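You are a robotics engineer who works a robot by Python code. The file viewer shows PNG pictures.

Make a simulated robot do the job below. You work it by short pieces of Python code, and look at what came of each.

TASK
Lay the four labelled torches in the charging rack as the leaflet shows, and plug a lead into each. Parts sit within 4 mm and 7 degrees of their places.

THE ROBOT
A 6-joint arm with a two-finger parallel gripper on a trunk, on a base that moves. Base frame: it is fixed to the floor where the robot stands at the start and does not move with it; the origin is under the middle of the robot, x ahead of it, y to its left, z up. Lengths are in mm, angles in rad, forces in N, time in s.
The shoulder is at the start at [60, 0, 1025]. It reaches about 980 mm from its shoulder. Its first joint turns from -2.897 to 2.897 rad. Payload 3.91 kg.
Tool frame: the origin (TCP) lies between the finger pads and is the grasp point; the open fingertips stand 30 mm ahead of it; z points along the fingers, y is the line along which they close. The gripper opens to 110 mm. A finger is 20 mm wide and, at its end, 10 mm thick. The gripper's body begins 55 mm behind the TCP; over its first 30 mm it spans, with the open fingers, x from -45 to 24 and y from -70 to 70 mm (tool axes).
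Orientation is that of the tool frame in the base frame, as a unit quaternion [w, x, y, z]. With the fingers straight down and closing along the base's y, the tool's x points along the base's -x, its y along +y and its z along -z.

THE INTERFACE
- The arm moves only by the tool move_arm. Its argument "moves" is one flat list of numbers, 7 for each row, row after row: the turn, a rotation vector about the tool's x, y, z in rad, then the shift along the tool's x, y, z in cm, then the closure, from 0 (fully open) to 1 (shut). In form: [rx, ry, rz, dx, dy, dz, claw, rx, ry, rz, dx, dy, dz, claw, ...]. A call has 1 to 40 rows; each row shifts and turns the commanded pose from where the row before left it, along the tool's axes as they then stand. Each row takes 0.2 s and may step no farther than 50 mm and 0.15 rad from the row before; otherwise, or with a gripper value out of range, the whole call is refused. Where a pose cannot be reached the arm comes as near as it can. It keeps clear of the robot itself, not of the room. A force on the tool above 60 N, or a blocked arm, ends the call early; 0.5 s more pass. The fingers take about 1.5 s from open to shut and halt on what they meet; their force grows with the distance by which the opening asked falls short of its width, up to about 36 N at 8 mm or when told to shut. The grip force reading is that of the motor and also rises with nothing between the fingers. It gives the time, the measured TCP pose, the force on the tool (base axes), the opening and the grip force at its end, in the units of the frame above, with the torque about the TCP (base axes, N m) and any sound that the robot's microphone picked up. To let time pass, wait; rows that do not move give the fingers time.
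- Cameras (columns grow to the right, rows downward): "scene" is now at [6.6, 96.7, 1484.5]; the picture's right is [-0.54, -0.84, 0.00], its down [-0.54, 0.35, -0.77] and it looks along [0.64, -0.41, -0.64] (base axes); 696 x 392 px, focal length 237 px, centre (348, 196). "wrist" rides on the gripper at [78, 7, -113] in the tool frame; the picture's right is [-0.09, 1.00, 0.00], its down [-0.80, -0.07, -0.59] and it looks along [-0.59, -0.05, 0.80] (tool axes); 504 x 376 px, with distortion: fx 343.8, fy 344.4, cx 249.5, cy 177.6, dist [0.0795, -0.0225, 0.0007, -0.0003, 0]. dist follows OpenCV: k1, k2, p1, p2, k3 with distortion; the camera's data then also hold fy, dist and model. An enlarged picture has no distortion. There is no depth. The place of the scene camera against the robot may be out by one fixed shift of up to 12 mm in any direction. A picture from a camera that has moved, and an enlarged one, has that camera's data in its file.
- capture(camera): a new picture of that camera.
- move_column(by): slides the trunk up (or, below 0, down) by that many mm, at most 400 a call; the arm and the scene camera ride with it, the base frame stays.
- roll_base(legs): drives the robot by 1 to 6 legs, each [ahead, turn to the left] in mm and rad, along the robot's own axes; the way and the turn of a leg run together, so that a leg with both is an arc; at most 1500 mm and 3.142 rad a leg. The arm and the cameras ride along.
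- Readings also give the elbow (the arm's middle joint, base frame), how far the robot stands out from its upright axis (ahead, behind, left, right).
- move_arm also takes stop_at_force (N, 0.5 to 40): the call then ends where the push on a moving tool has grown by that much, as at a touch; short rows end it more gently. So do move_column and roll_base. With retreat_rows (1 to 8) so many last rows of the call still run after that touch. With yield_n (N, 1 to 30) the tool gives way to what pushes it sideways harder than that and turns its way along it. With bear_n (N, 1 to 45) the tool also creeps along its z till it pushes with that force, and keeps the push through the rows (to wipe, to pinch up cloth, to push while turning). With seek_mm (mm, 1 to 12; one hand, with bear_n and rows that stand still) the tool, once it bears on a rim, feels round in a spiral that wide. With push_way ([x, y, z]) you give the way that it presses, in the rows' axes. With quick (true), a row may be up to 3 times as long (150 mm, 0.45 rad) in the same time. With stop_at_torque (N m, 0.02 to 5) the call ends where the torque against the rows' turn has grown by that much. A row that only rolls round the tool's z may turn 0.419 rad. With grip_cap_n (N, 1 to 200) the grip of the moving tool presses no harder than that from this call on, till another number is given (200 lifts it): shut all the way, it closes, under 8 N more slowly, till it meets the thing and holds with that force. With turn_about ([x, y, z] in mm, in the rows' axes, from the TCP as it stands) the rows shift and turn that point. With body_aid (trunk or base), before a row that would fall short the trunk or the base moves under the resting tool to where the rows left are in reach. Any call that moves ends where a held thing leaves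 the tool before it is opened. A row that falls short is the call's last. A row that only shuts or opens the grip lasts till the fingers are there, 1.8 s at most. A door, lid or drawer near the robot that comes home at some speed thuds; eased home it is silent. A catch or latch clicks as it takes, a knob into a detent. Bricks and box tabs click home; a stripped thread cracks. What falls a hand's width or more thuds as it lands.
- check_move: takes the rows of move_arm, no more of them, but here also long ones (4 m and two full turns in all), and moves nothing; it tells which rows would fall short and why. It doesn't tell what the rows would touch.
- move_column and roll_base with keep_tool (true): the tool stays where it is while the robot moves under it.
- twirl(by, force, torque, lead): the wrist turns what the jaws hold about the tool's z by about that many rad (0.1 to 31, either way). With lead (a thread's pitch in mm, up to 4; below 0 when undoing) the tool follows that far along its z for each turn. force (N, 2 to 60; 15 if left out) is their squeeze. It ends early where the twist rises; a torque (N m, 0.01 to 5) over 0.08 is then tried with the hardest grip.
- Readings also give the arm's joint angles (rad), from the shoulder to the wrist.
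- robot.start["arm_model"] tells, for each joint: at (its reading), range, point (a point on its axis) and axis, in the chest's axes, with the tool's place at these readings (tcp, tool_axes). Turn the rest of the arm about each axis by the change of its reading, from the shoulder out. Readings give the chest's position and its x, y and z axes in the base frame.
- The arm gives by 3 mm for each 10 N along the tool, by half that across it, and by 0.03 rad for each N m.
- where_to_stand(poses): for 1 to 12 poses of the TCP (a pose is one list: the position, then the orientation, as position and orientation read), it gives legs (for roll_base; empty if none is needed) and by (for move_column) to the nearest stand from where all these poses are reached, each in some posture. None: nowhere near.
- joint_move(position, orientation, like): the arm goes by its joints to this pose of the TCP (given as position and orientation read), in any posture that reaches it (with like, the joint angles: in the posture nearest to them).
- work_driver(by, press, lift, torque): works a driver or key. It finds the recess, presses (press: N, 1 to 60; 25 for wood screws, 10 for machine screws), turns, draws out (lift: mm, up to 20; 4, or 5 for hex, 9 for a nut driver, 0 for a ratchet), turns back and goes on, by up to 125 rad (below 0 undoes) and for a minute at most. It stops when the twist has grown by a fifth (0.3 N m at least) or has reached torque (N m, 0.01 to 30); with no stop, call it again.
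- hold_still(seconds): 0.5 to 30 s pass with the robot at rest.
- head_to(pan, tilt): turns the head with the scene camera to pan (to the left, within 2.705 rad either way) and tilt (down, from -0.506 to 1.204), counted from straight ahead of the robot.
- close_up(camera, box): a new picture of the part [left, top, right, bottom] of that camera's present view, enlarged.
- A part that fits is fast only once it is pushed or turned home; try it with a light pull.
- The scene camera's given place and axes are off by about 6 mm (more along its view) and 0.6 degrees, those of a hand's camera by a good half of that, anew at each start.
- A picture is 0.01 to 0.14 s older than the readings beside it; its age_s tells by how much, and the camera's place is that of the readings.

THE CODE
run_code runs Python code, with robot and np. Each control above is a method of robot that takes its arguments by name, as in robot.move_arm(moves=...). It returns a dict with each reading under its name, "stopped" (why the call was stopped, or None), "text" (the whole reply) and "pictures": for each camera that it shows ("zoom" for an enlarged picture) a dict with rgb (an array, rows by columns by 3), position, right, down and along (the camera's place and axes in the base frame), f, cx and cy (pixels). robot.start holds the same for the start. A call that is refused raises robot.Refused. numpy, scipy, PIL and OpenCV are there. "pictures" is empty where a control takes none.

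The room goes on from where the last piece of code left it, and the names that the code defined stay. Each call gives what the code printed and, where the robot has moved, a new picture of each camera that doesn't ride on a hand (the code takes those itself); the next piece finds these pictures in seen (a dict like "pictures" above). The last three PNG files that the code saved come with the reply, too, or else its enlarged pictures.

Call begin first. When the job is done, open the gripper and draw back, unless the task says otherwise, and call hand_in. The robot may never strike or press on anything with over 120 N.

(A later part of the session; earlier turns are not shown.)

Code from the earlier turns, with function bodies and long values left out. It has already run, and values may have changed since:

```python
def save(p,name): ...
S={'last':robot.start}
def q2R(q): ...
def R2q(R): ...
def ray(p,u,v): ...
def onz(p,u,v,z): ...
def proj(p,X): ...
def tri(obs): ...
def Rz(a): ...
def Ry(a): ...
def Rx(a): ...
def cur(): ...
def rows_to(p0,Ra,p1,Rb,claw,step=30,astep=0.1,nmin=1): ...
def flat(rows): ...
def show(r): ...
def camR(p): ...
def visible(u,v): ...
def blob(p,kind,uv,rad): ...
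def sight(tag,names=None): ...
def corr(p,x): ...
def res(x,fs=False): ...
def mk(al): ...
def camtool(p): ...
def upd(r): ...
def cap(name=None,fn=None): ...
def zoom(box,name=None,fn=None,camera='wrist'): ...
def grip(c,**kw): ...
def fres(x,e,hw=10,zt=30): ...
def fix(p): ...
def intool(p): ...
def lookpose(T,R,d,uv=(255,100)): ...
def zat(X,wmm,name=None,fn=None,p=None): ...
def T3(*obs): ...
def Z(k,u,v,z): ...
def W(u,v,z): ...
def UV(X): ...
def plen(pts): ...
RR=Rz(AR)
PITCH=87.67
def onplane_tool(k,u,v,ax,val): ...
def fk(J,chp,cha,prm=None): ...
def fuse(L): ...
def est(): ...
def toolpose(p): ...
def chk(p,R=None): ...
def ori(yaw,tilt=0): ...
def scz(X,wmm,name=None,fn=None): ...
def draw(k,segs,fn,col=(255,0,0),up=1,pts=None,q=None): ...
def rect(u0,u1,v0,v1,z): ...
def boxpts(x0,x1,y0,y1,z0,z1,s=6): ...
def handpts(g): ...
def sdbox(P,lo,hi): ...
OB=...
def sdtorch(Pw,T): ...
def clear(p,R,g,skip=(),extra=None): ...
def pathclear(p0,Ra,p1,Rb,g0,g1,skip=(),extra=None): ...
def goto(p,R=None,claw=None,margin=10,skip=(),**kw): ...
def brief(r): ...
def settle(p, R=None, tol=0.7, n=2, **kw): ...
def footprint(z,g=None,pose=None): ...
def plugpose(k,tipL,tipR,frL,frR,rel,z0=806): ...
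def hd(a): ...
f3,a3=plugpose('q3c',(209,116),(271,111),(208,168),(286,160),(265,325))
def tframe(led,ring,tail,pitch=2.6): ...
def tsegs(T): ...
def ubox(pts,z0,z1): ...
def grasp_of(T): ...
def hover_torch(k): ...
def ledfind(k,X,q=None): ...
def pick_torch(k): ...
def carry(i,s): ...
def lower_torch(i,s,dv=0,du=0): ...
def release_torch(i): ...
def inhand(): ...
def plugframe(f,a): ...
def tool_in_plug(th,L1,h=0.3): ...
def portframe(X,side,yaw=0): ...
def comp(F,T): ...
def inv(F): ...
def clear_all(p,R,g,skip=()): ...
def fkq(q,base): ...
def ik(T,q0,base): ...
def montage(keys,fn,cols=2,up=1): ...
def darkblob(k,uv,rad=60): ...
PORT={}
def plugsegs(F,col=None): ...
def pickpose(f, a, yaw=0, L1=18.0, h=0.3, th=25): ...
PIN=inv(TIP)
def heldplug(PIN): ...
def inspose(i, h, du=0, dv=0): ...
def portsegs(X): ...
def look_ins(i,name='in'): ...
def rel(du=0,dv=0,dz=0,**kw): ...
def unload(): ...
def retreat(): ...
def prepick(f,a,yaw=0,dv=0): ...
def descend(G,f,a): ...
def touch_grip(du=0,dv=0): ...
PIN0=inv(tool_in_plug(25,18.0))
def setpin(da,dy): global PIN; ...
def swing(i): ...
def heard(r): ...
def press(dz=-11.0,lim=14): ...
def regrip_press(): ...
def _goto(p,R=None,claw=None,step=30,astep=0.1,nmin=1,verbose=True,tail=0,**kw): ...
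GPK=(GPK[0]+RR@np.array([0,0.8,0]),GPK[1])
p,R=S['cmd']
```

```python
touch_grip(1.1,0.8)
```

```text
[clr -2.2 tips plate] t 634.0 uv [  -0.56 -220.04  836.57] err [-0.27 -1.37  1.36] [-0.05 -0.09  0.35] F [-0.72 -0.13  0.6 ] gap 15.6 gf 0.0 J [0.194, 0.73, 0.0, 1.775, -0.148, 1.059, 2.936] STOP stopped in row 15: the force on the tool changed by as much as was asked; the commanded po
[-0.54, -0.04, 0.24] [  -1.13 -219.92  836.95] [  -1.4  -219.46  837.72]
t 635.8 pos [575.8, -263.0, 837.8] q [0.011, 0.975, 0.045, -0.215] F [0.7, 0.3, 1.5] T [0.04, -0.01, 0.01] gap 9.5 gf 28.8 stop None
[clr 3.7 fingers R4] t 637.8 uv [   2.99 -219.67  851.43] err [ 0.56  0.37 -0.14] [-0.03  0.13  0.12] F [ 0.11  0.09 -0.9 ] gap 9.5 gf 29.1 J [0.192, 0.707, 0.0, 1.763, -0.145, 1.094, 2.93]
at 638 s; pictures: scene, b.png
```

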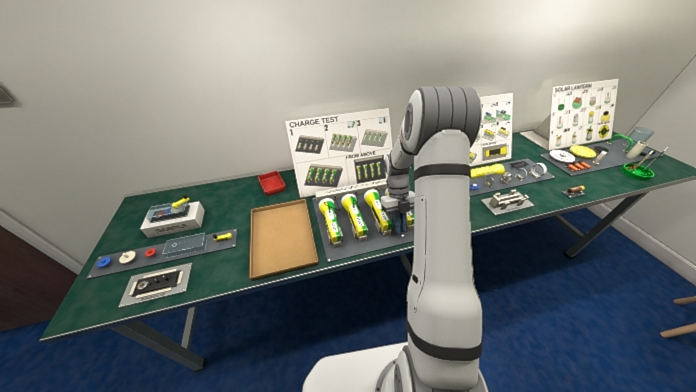

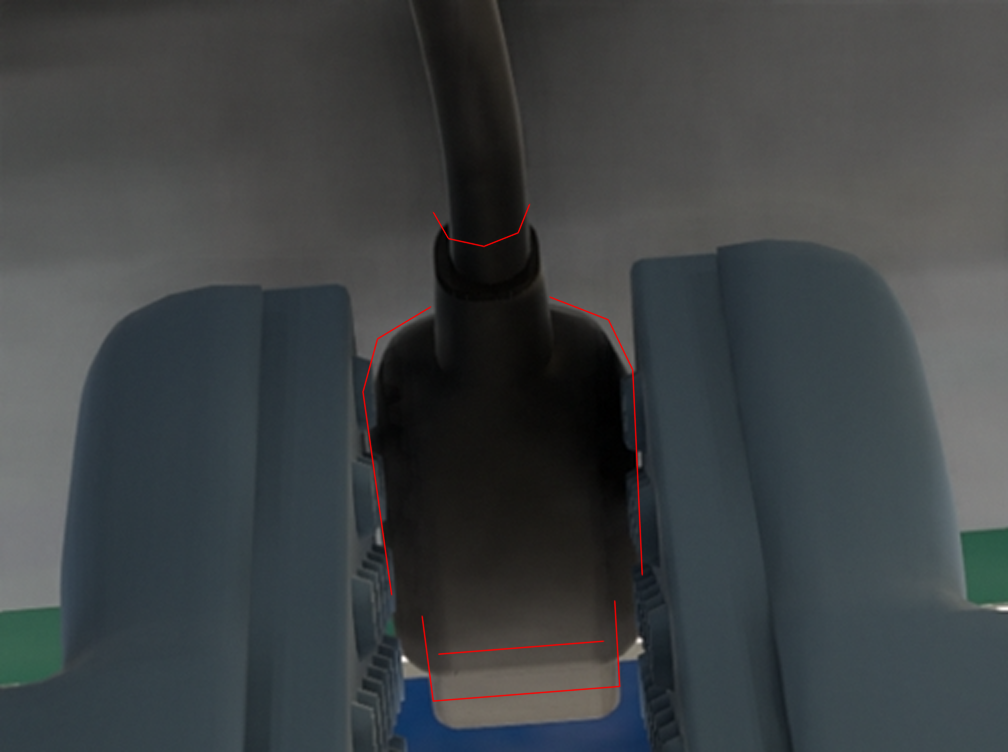

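```python
upd(robot.hold_still(seconds=2)); zoom([216,93,300,156],'pke'); montage(['pkb','pkd','pke'],'a.png')
```

```text
at 640 s; pictures: scene, a.png
```

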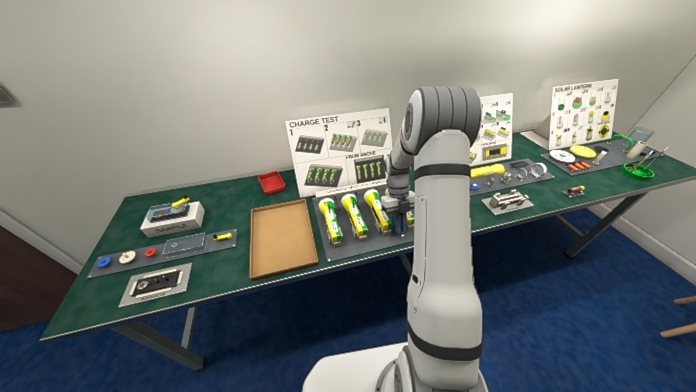

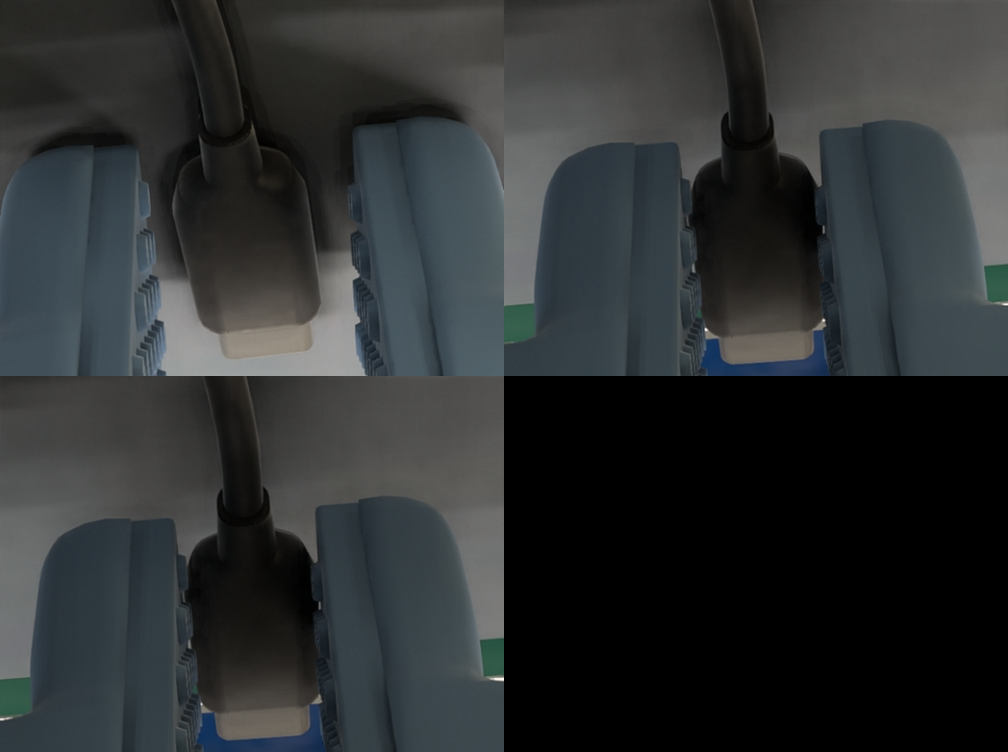

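```python
def setpin(da,dy,dn=0):
    global PIN
    PIN=(PIN0[0]+da*PIN0[1][:,0]+dn*PIN0[1][:,2]+np.array([0,dy,0]),PIN0[1])
setpin(2.15,0.0,0.4)
F=swing(3)
```

```text
[clr 3.7 fingers R4] t 642.3 uv [   9.61 -220.33  896.91] err [ 1.18 -0.29  0.34] [ 0.02  0.02 -0.02] F [-0.03 -0.3   0.2 ] gap 9.5 gf 29.2 J [0.19, 0.642, 0.0, 1.73, -0.136, 1.19, 2.918] 
[clr 12.6 tips R4] t 644.3 uv [  29.44 -219.    925.96] err [ 2.01  1.03 -0.62] [-0.01  0.1  -0.03] F [ 0.39 -0.14  0.6 ] gap 9.5 gf 29.7 J [0.18, 0.634, 0.0, 1.646, -0.127, 1.285, 2.913] 
every row is in reach
[clr 34.1 tips R4] t 647.6 uv [  61.77 -219.44  934.61] err [ 1.33  0.44 -0.41] [ 0.36  0.18 -0.05] F [-0.26 -0.58  0.7 ] gap 9.5 gf 28.9 J [0.375, 0.595, 0.0, 1.705, 0.489, 1.119, 1.651] 
[clr 30.2 held R3] t 650.9 uv [  93.68 -220.83  927.43] err [ 0.24 -1.13 -0.03] [ 0.16 -0.09 -0.07] F [ 0.12  0.19 -0.3 ] gap 9.5 gf 29.3 J [0.476, 0.909, 0.0, 1.419, 0.859, 1.648, 0.649] 
[clr 17.5 held R3] t 652.7 uv [ 114.15 -203.22  909.38] err [ 0.22  0.79 -1.08] [ 0.04 -0.01 -0.12] F [-0.59  0.16  0.4 ] gap 9.5 gf 29.4 J [0.436, 0.956, 0.0, 1.377, 0.887, 1.621, 0.667] 
[clr 5.5 held R3] t 653.7 uv [ 115.6  -204.22  897.55] err [ 1.67 -0.21 -0.91] [ 0.18  0.06 -0.05] F [-0.44 -0.36 -0.5 ] gap 9.5 gf 29.0 J [0.436, 0.977, 0.0, 1.372, 0.887, 1.613, 0.654] 
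t 654.2 uv [ 112.88 -204.75  897.23] err [-1.06 -0.74 -1.23] [ 0.07 -0.02 -0.09] F [ 0.12 -0.82  0.2 ] gap 9.5 gf 29.3 J [0.438, 0.974, 0.0, 1.379, 0.885, 1.609, 0.649] 
t 655.0 uv [ 113.88 -203.39  898.7 ] err [-0.05  0.62  0.24] [ 0.08  0.05 -0.05] F [ 0.87  0.72 -0.2 ] gap 9.5 gf 29.3 J [0.436, 0.972, 0.0, 1.379, 0.885, 1.611, 0.653] 
tip [ 114.5  -174.76  868.72] port [ 113.43 -176.59  862.  ] axis [-0.  0. -1.]
at 655 s; pictures: scene, b.png, a.png
```

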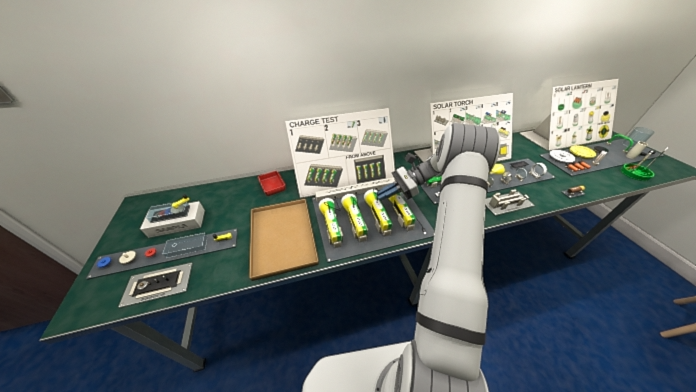

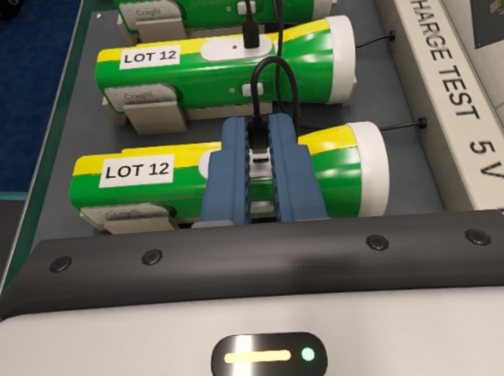

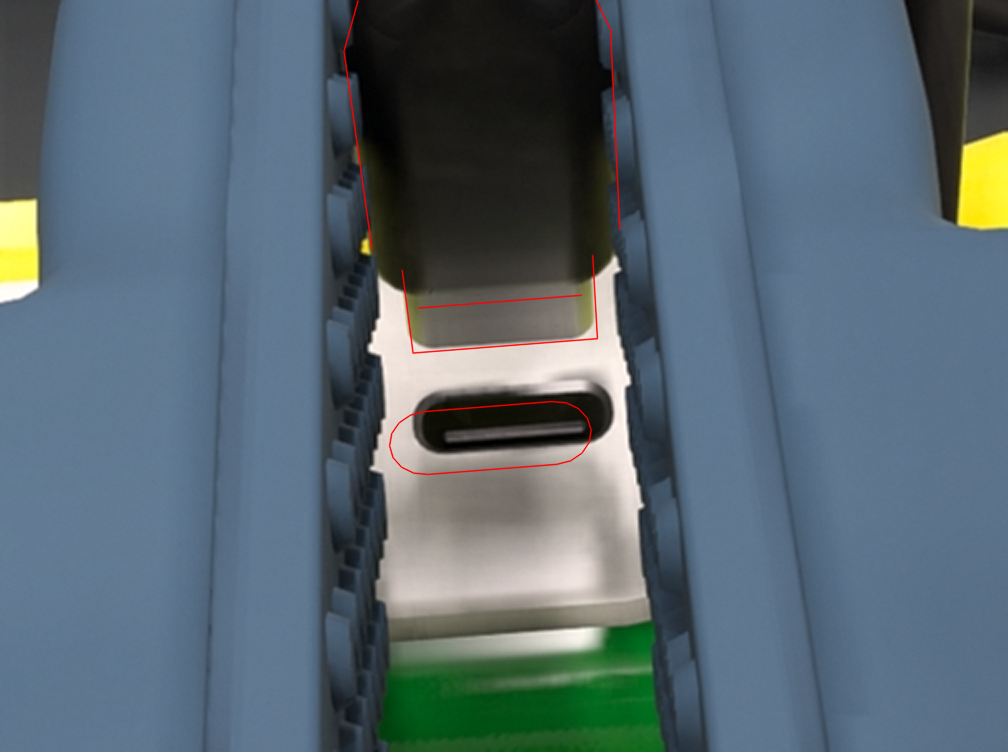

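```python
rel(0.0,0.0,-5.0,stop_at_force=2.5,tail=1)
F=look_ins(3)
```

```text
[clr 8.3 tips R3] t 656.7 uv [ 113.78 -204.73  894.04] err [-0.15 -0.72  0.57] [ 0.07  0.01 -0.11] F [-0.2   0.02  0.  ] gap 9.5 gf 29.0 J [0.438, 0.981, 0.0, 1.375, 0.885, 1.607, 0.648] 
tip [ 114.15 -176.09  863.83] port [ 113.43 -176.59  862.  ] axis [ 0.  0. -1.]
at 657 s; pictures: scene, a.png
```

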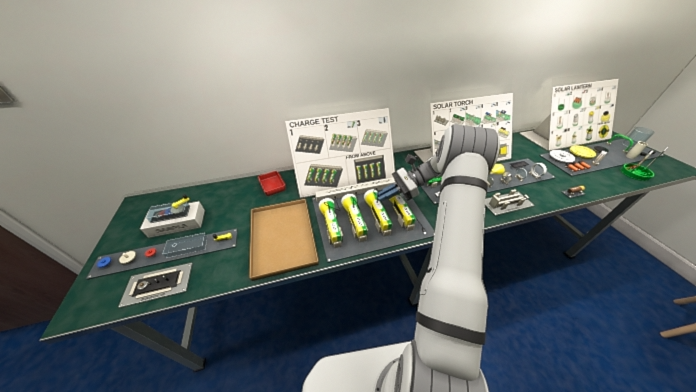

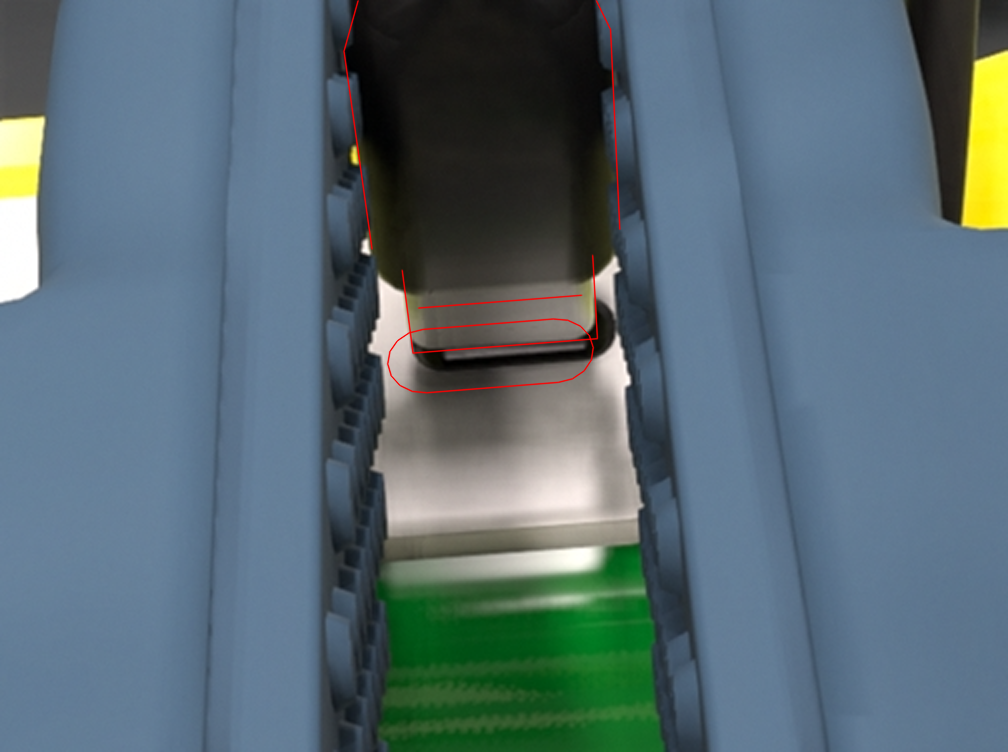

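```python
rel(0.3,0.9,-0.8,stop_at_force=2.5,tail=2,step=0.5)
F=look_ins(3)
```

```text
[clr 7.4 tips R3] t 657.8 uv [ 113.46 -203.71  893.24] err [-0.77 -0.61  0.58] [ 0.14  0.03 -0.09] F [ 0.21 -0.32  0.33] gap 9.5 gf 28.7 J [0.436, 0.981, 0.0, 1.379, 0.887, 1.606, 0.646] 
tip [ 113.84 -175.18  863.16] port [ 113.43 -176.59  862.  ] axis [ 0.  0. -1.]
at 658 s; pictures: scene, a.png
```

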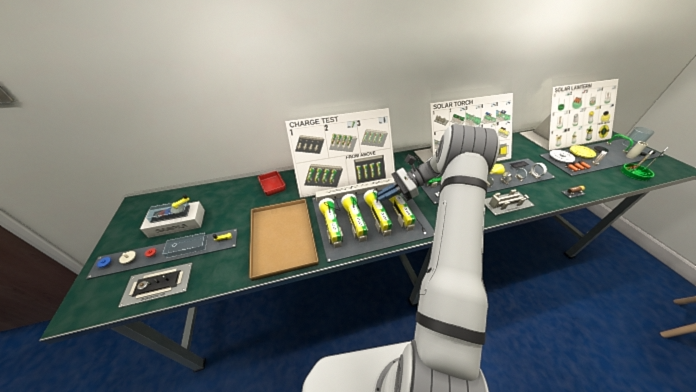

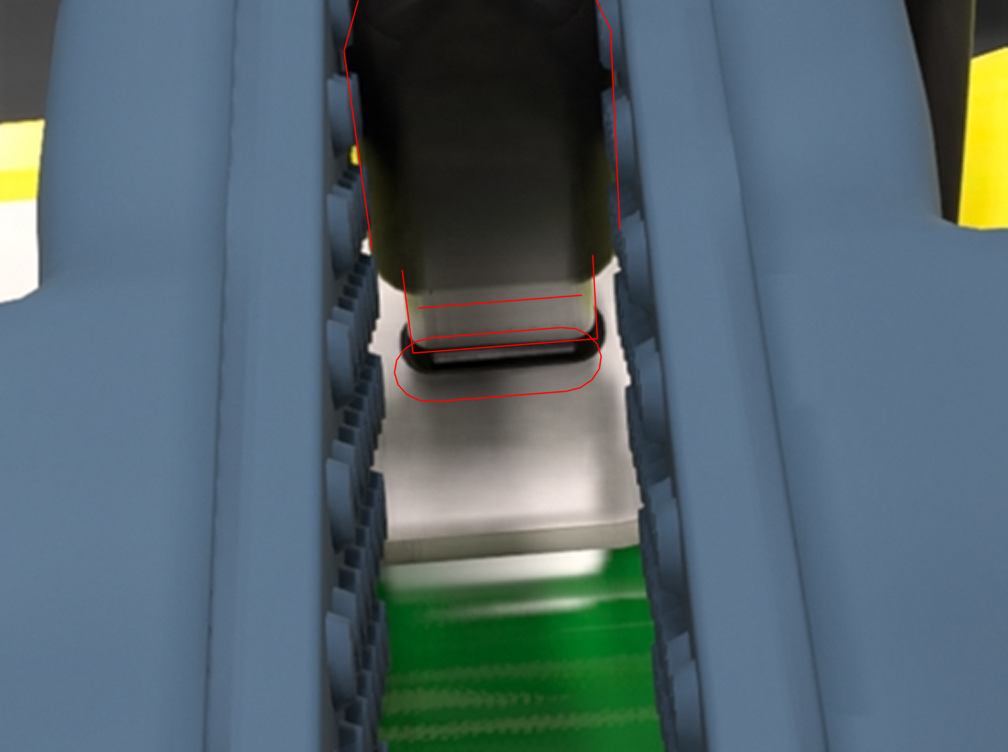

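```python
r=rel(0,0.2,-5.0,stop_at_force=2.5,step=0.4,margin=-6)
r=upd(robot.hold_still(seconds=0.6)); print('F',RR.T@np.array(r['mean force']))
F=look_ins(3)
```

```text
[clr 2.4 tips R3] t 660.3 uv [ 113.34 -203.02  891.44] err [-0.89 -0.11  3.77] [ 0.18  0.06 -0.1 ] F [-0.5   0.05  0.7 ] gap 9.5 gf 29.3 J [0.436, 0.984, 0.0, 1.377, 0.885, 1.606, 0.646] STOP stopped in row 10: the force on the tool changed by as much as was asked; the commanded po
F [-0.43 -0.02  0.59]
tip [ 113.45 -174.94  861.39] port [ 113.43 -176.59  862.  ] axis [-0.  0. -1.]
at 661 s; pictures: scene, a.png
```

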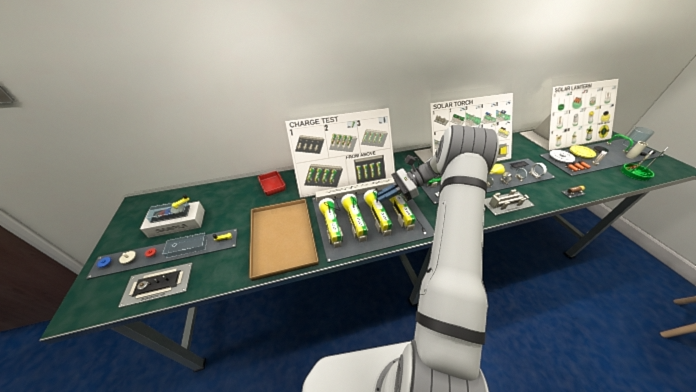

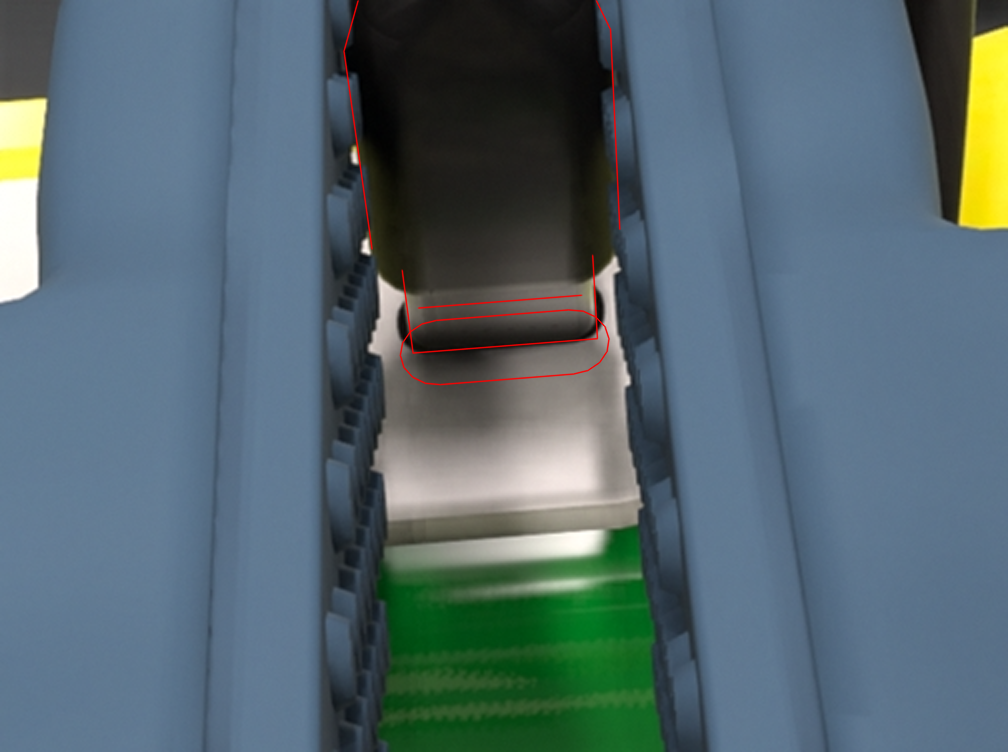

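```python
z0=est()[0][2]
r=rel(0,0,-5.0,stop_at_force=7,step=0.4,margin=-9); print(heard(r))
r=upd(robot.hold_still(seconds=0.6)); print('F',RR.T@np.array(r['mean force']),RR.T@np.array(r['ft_torque']))
F=look_ins(3); print(z0-est()[0][2]); draw('in0',plugsegs(PIN),'b.png',up=1,q=intool('in0'))
```

```text
[clr 1.4 tips R3] t 663.7 uv [ 113.29 -203.4   890.43] err [-0.04 -0.37  3.99] [-0.3  -0.01 -0.01] F [ 1.14 -0.71  0.5 ] gap 9.5 gf 29.2 J [0.436, 0.983, 0.0, 1.379, 0.883, 1.6, 0.644] STOP stopped in row 12: the force on the tool changed by as much as was asked; the commanded po
[]
F [-0.32 -0.39 -0.45] [-0.01  0.03 -0.02]
tip [ 113.32 -175.09  860.03] port [ 113.43 -176.59  862.  ] axis [-0. -0. -1.]
1.2376840938422902
at 664 s; pictures: scene, a.png, b.png
```

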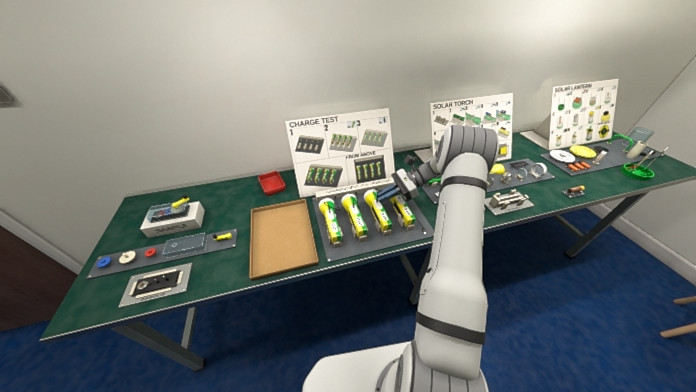

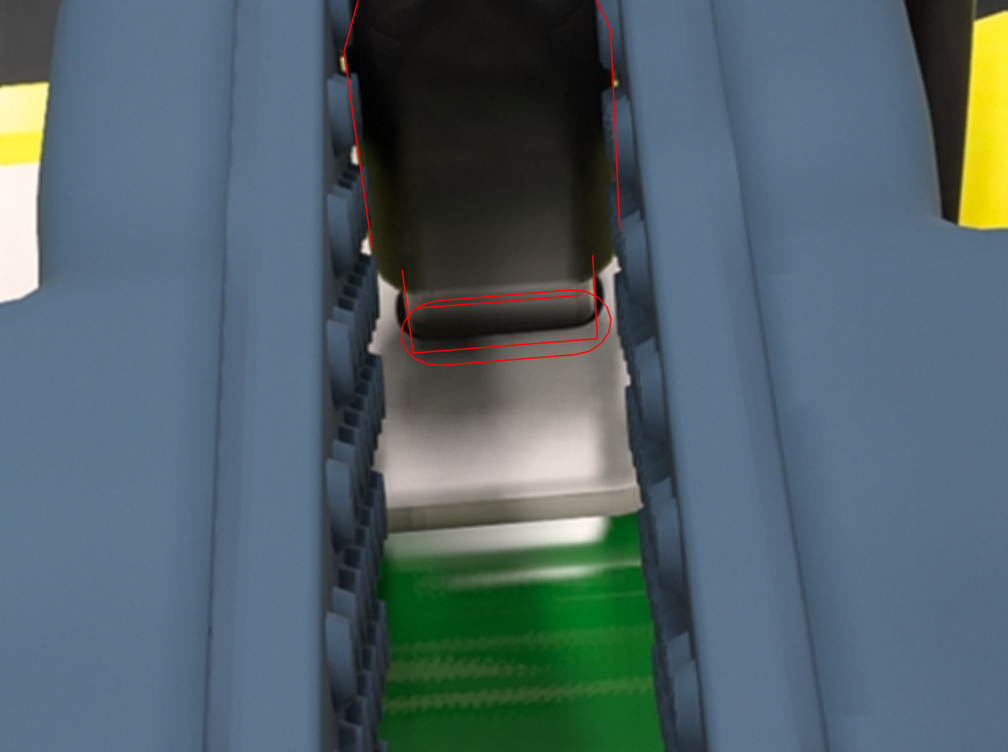

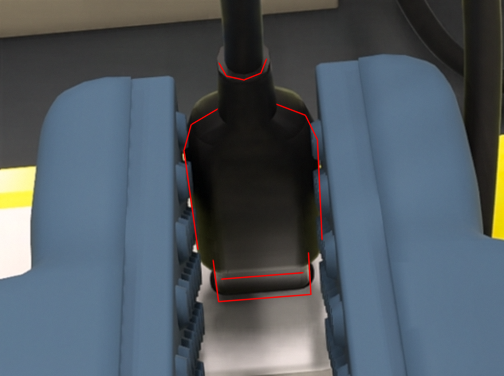

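```python
press(-11.5)
F=look_ins(3)
```

```text
[clr -6.0 tips R3] t 669.6 uv [ 113.55 -203.14  884.76] err [0.26 0.05 5.83] [ 0.82 -0.07 -0.01] F [-0.8  -1.04 13.01] gap 9.5 gf 29.5 J [0.438, 1.002, 0.0, 1.37, 0.89, 1.606, 0.637] 
['heard: snap']
F [-0.8  -0.96 13.35] T [ 0.35  0.02 -0.01] []
tip [ 113.66 -174.37  854.91] port [ 113.43 -176.59  862.  ] axis [ 0.    0.01 -1.  ]
at 670 s; pictures: scene, a.png
```

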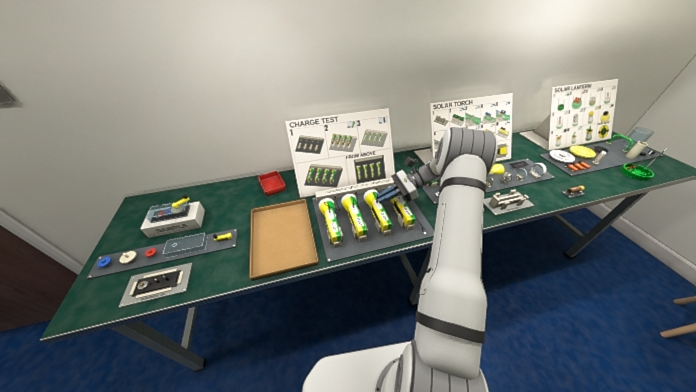

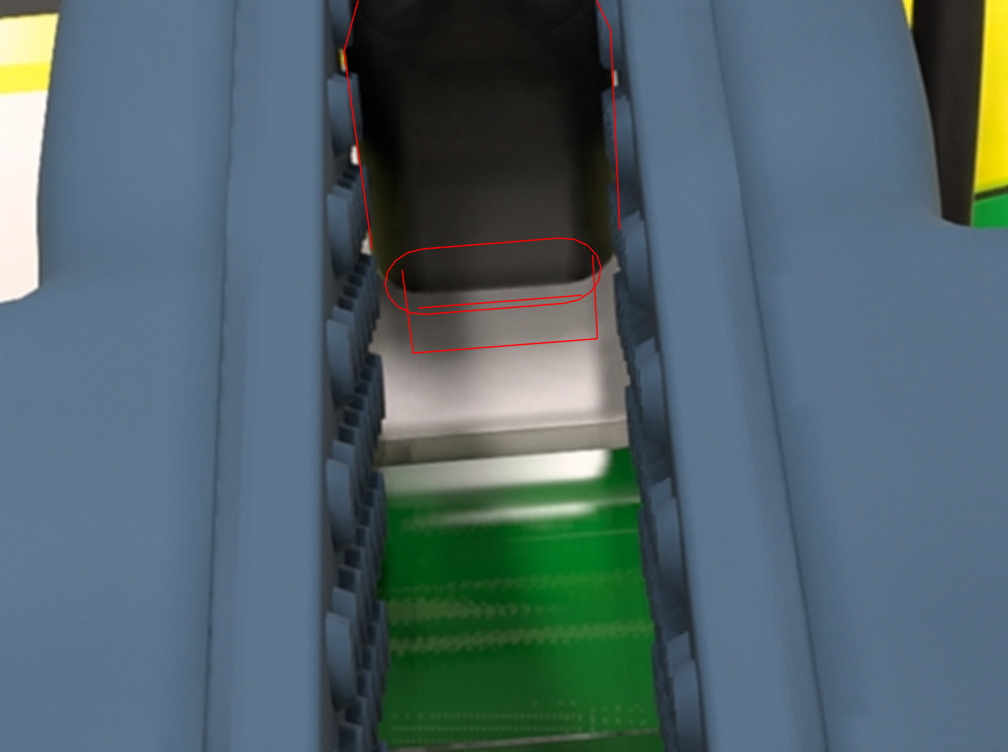

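```python
unload(); grip(0.8); retreat()
p=cap('i1'); zat(PORT[3]+[0,0,8],45,'i3a','b.png',p)
OB['plug3']=((102,-12-2*PITCH,860),(150,22-2*PITCH,930))
goto(W(70,-305,960),ori(-90,40))
R=ori(-90,20)
goto(lookpose(W(-15,-307,809),R,260),R)
p=cap(); zat(W(-15,-307,809),60,'q4d','a.png',p)
```

```text
F [-0.31 -1.23 13.16]
F [-0.25 -0.61  2.95]
F [0.05 0.07 1.08]
t 674.4 pos [687.9, -235.8, 885.7] q [-0.397, 0.569, 0.623, 0.361] F [-0.2, 0.4, 0.2] T [-0.02, 0.01, -0.01] gap 21.3 gf 0.1 stop None
[clr 2.5 tips R3] t 675.8 uv [ 114.36 -213.83  891.56] err [1.08 0.23 1.56] [0.06 0.04 0.01] F [-0.04  0.61  0.  ] gap 21.3 gf 0.1 J [0.45, 0.995, 0.0, 1.351, 0.874, 1.62, 0.651] 
[clr 9.2 tips R3] t 678.2 uv [ 113.76 -257.01  915.03] err [0.54 0.5  0.66] [ 0.03  0.1  -0.05] F [-1.08 -0.8   0.2 ] gap 21.7 gf 0.1 J [0.506, 1.011, 0.0, 1.239, 0.841, 1.714, 0.698] 
[clr 33.3 tips R4] t 679.8 uv [  72.14 -304.91  960.12] err [2.14 0.09 0.12] [ 0.14 -0.14  0.12] F [-0.31 -0.07 -0.1 ] gap 21.7 gf 0.0 J [0.536, 0.759, 0.0, 1.391, 0.543, 1.477, 0.73] 
[clr 50.1 tips R4] t 681.9 uv [ -11.61 -327.05  928.71] err [ 1.82  0.15 -1.34] [-0.09  0.03  0.14] F [ 1.2  -0.01  0.3 ] gap 21.7 gf 0.0 J [0.571, 0.559, 0.0, 1.752, 0.305, 1.077, 0.705]
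at 682 s; pictures: scene, b.png, a.png
```

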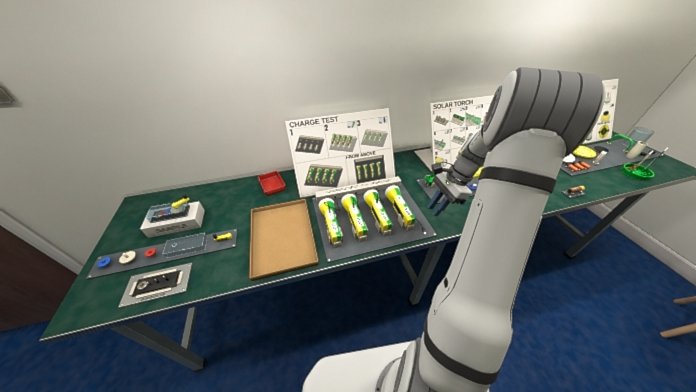

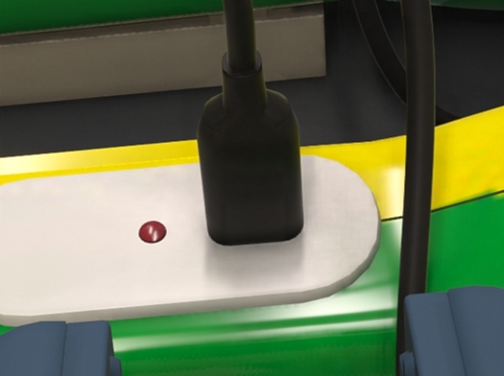

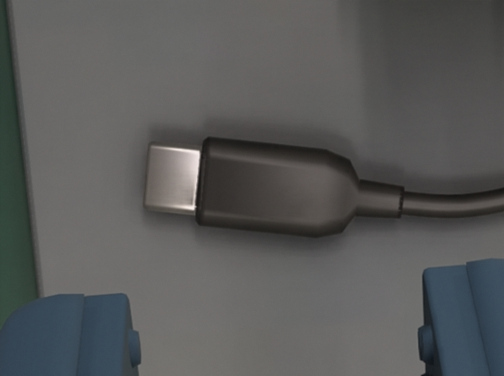

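```python
f4,a4=plugpose('q4d',(143,209),(150,141),(195,225),(205,136),(402,202))
setpin(0,0)
GPK=prepick(f4,a4,-8,0)
```

```text
tip [ -27.73 -304.39  810.3 ] front [ -21.34 -305.63  809.6 ] relief [   3.03 -310.18  809.2 ] heading off -u -10.65164070526036 body w 10.674917000470078
[  -0.03 -309.23  837.72] {'body': '14.9 R4', 'box': '45.4 R4', 'cam': '49.8 R4', 'wrist': '67.6 R4', 'tips': '9.7 wr4', 'fingers': '4.5 wr4'}
[clr 50.8 tips R4] t 684.5 uv [   0.76 -309.89  950.23] err [ 0.79 -0.66  0.52] [-0.32 -0.06 -0.11] F [1.51 0.06 0.5 ] gap 14.7 gf 0.0 J [0.417, 0.428, 0.0, 1.869, -0.005, 0.841, 1.831] 
t 685.3 pos [584.7, -353.3, 950.8] q [0.002, 0.905, 0.425, -0.001] F [0.5, 0.3, -0.2] T [-0.01, 0.01, -0.01] gap 14.7 gf 0.1 stop None
[clr 31.6 tips R4] t 688.0 uv [   1.95 -308.87  924.28] err [1.98 0.36 1.57] [ 0.1  -0.09  0.06] F [0.36 0.67 0.2 ] gap 14.7 gf 0.1 J [0.36, 0.661, 0.0, 1.6, -0.143, 1.297, 2.875] 
[clr 10.8 tips R4] t 689.5 uv [   0.92 -308.96  878.76] err [ 0.95  0.26 -0.95] [0.09 0.   0.14] F [-0.6   0.06 -0.4 ] gap 14.7 gf 0.0 J [0.361, 0.726, 0.0, 1.623, -0.148, 1.211, 2.885] 
t 690.2 uv [   0.59 -308.02  880.63] err [0.62 1.2  0.91] [ 0.12 -0.    0.19] F [ 0.56 -0.45  0.6 ] gap 14.7 gf 0.1 J [0.361, 0.724, 0.0, 1.625, -0.148, 1.213, 2.885] 
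t 690.8 uv [   0.56 -308.61  880.41] err [0.59 0.62 0.69] [-0.36  0.1  -0.33] F [ 0.1  1.1 -0.6] gap 14.7 gf 0.0 J [0.36, 0.724, 0.0, 1.625, -0.154, 1.211, 2.899] 
[  -0.47 -308.78  880.7 ]
at 691 s; pictures: scene, b.png, a.png
```

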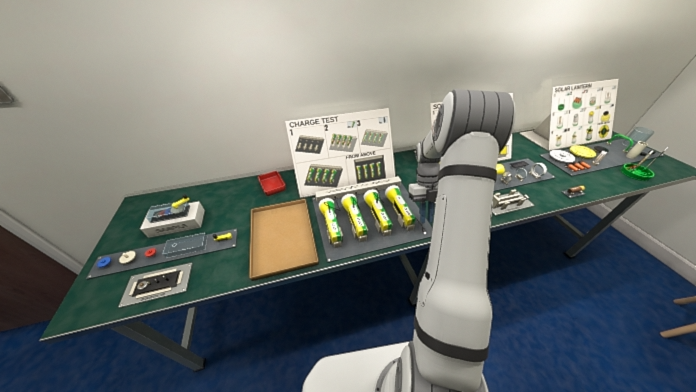

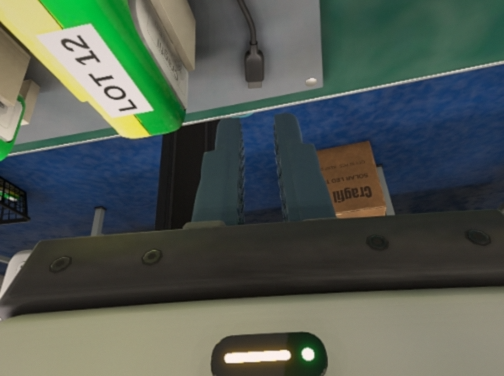

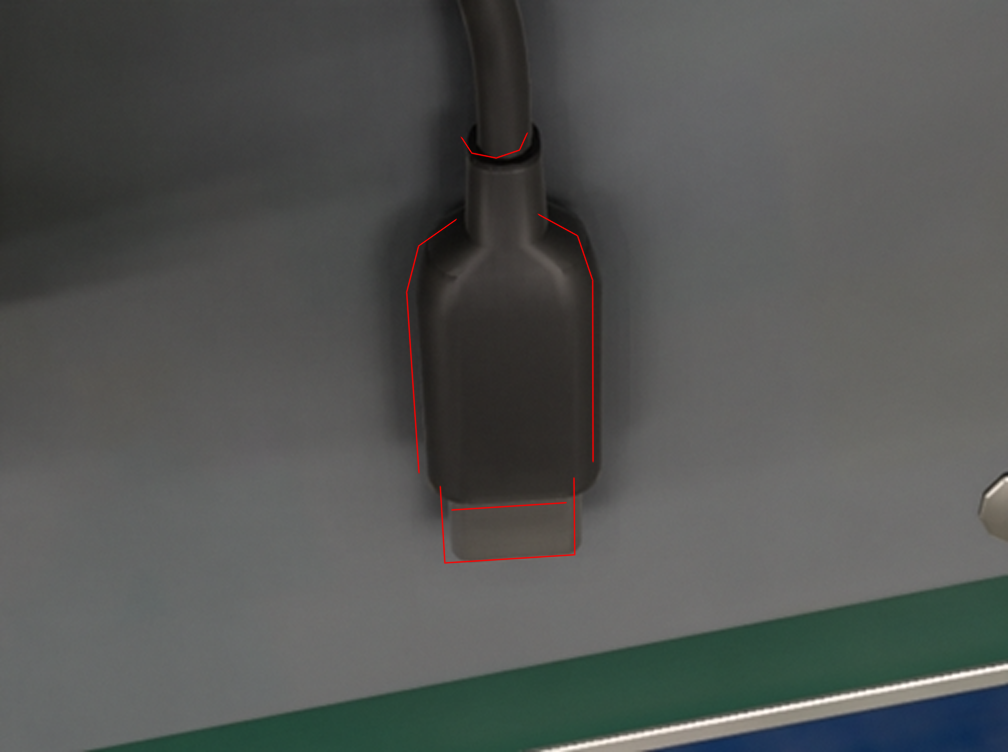

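```python
p,R=S['cmd']; S['cmd']=(p+RR@np.array([0,0.5,0]),R)
descend(GPK,f4,a4)
```

```text
[clr 5.0 fingers R4] t 694.2 uv [  -0.56 -309.12  843.63] err [-0.53  0.11 -0.08] [-0.32  0.16 -0.29] F [-0.46  0.44  0.1 ] gap 14.7 gf 0.0 J [0.361, 0.784, 0.0, 1.632, -0.159, 1.147, 2.908] 
[  -0.7  -309.31  843.68] [  -0.03 -309.23  837.72]
at 694 s; pictures: scene, a.png
```

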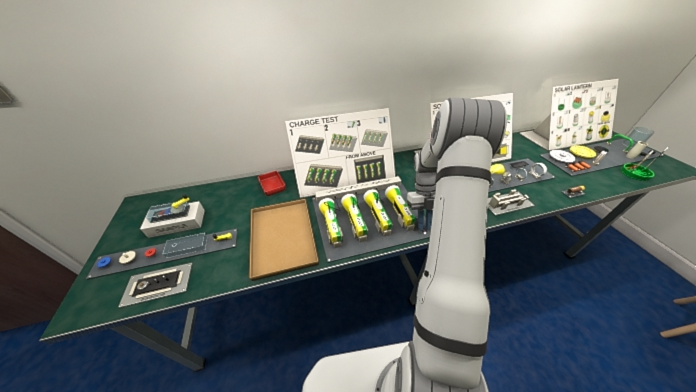

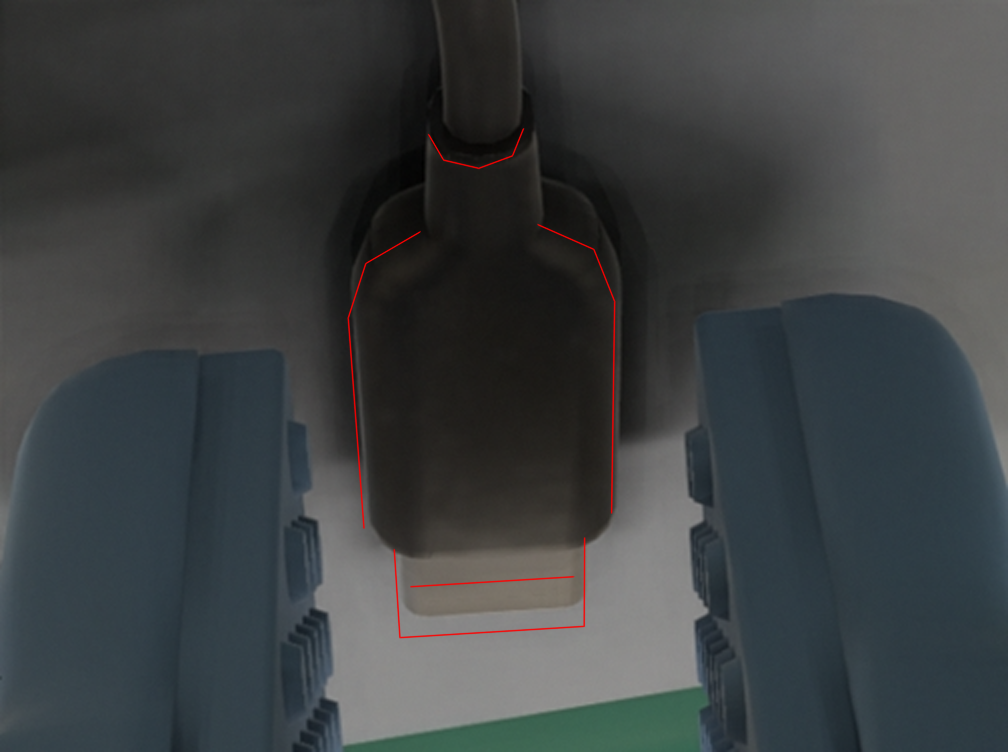

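```python
touch_grip(1.0,0.1)
```

```text
[clr -2.2 tips plate] t 698.3 uv [  -0.04 -309.24  837.56] err [-1.01 -0.11  2.35] [-0.34  0.12 -0.33] F [-0.16  0.42  1.3 ] gap 14.6 gf 0.1 J [0.361, 0.796, 0.0, 1.63, -0.159, 1.136, 2.911] STOP stopped in row 18: the force on the tool changed by as much as was asked; the commanded po
[-0.57, -0.42, 0.96] [  -0.15 -309.63  837.5 ] [  -0.03 -309.23  837.72]
t 700.1 pos [584.0, -351.6, 838.5] q [-0.003, 0.976, -0.026, -0.217] F [0.0, -0.1, 0.6] T [0.02, 0.0, 0.02] gap 9.9 gf 28.8 stop None
[clr 7.0 fingers wr4] t 702.1 uv [   3.9  -310.1   853.26] err [ 0.95 -0.86  0.7 ] [ 0.02  0.   -0.03] F [-0.61 -0.04 -0.4 ] gap 9.9 gf 28.9 J [0.36, 0.775, 0.0, 1.616, -0.155, 1.171, 2.906]
at 702 s; pictures: scene, b.png
```

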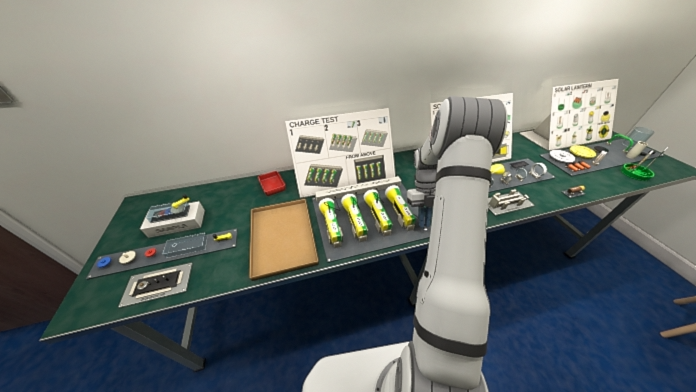

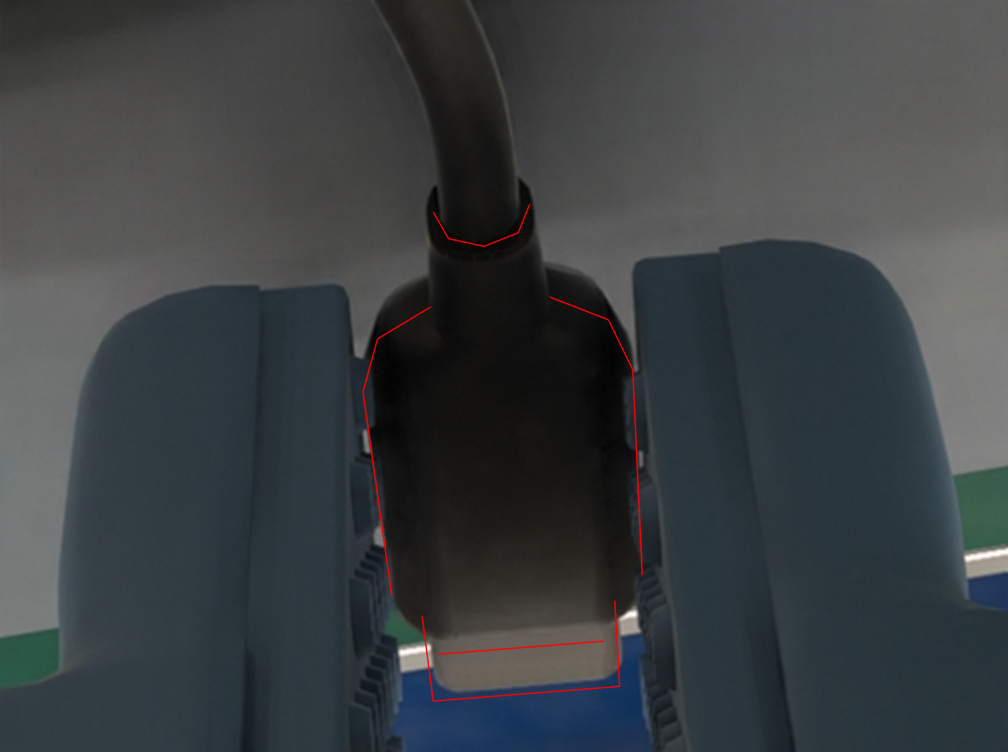

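```python
setpin(-0.1,0.05,0.0)
F=swing(4)
```

```text
[clr 7.1 fingers R4] t 704.5 uv [   9.55 -308.7   898.43] err [0.59 0.54 0.87] [ 0.04  0.03 -0.01] F [ 0.48 -0.25  0.5 ] gap 9.9 gf 28.2 J [0.353, 0.714, 0.0, 1.587, -0.147, 1.262, 2.896] 
[clr 15.4 tips R4] t 706.3 uv [  28.11 -309.65  927.72] err [ 0.16 -0.41  0.16] [0.05 0.02 0.01] F [-0.6   0.06 -0.3 ] gap 9.9 gf 28.6 J [0.34, 0.707, 0.0, 1.503, -0.138, 1.353, 2.892] 
every row is in reach
[clr 35.1 held R4] t 709.6 uv [  60.83 -308.89  934.18] err [ 0.25 -0.78 -0.2 ] [0.48 0.11 0.11] F [-0.29  0.13 -0.3 ] gap 9.9 gf 28.1 J [0.517, 0.696, 0.0, 1.527, 0.452, 1.244, 1.646] 
[clr 30.6 held R4] t 712.9 uv [  92.96 -307.45  925.24] err [-0.24 -0.46  0.03] [ 0.34 -0.2   0.19] F [ 0.39 -0.14  0.5 ] gap 9.9 gf 28.2 J [0.583, 1.033, 0.0, 1.162, 0.796, 1.803, 0.689] 
[clr 17.5 held R4] t 714.8 uv [ 113.46 -291.21  907.91] err [-0.25  0.08 -0.31] [ 0.23 -0.02  0.07] F [-0.54 -0.35  0.1 ] gap 9.9 gf 28.9 J [0.546, 1.075, 0.0, 1.126, 0.82, 1.777, 0.709] 
[clr 5.5 held R4] t 716.0 uv [ 113.65 -291.1   896.03] err [-0.05  0.18 -0.18] [ 0.21 -0.11  0.06] F [-0.37  0.34 -0.8 ] gap 9.9 gf 28.7 J [0.546, 1.094, 0.0, 1.121, 0.819, 1.766, 0.696] 
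tip [ 113.64 -262.55  868.16] port [ 113.25 -263.47  862.  ] axis [ 0.  0. -1.]
at 716 s; pictures: scene, b.png, a.png
```

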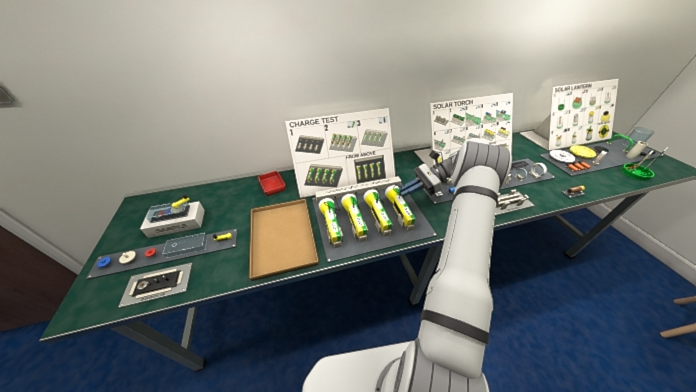

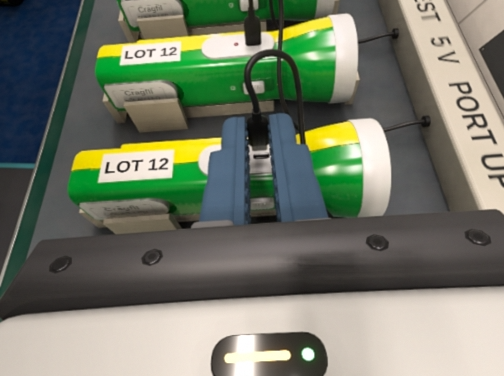

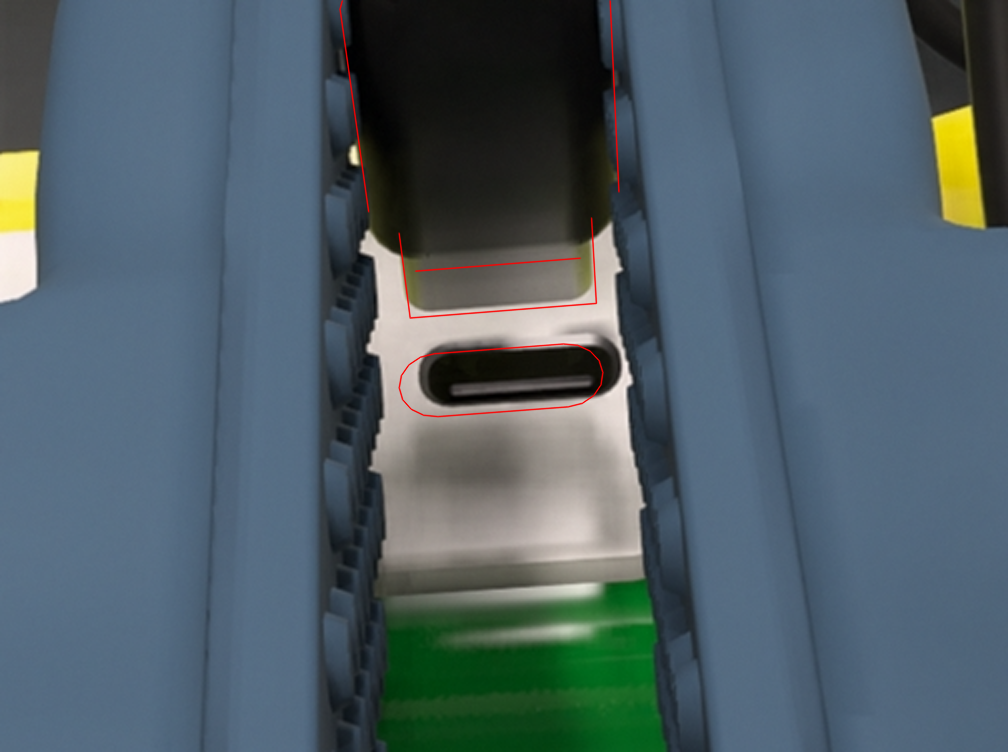

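```python
rel(0.6,0.1,-4.8,stop_at_force=2.5,tail=2)
F=look_ins(4)
```

```text
[clr 6.1 tips R4] t 717.6 uv [ 113.55 -291.28  892.83] err [-0.76 -0.09  1.42] [ 0.23 -0.1   0.04] F [ 0.24  0.01 -0.13] gap 9.9 gf 28.7 J [0.546, 1.101, 0.0, 1.119, 0.819, 1.763, 0.693] 
tip [ 113.22 -262.48  865.04] port [ 113.25 -263.47  862.  ] axis [ 0.  0. -1.]
at 718 s; pictures: scene, a.png
```

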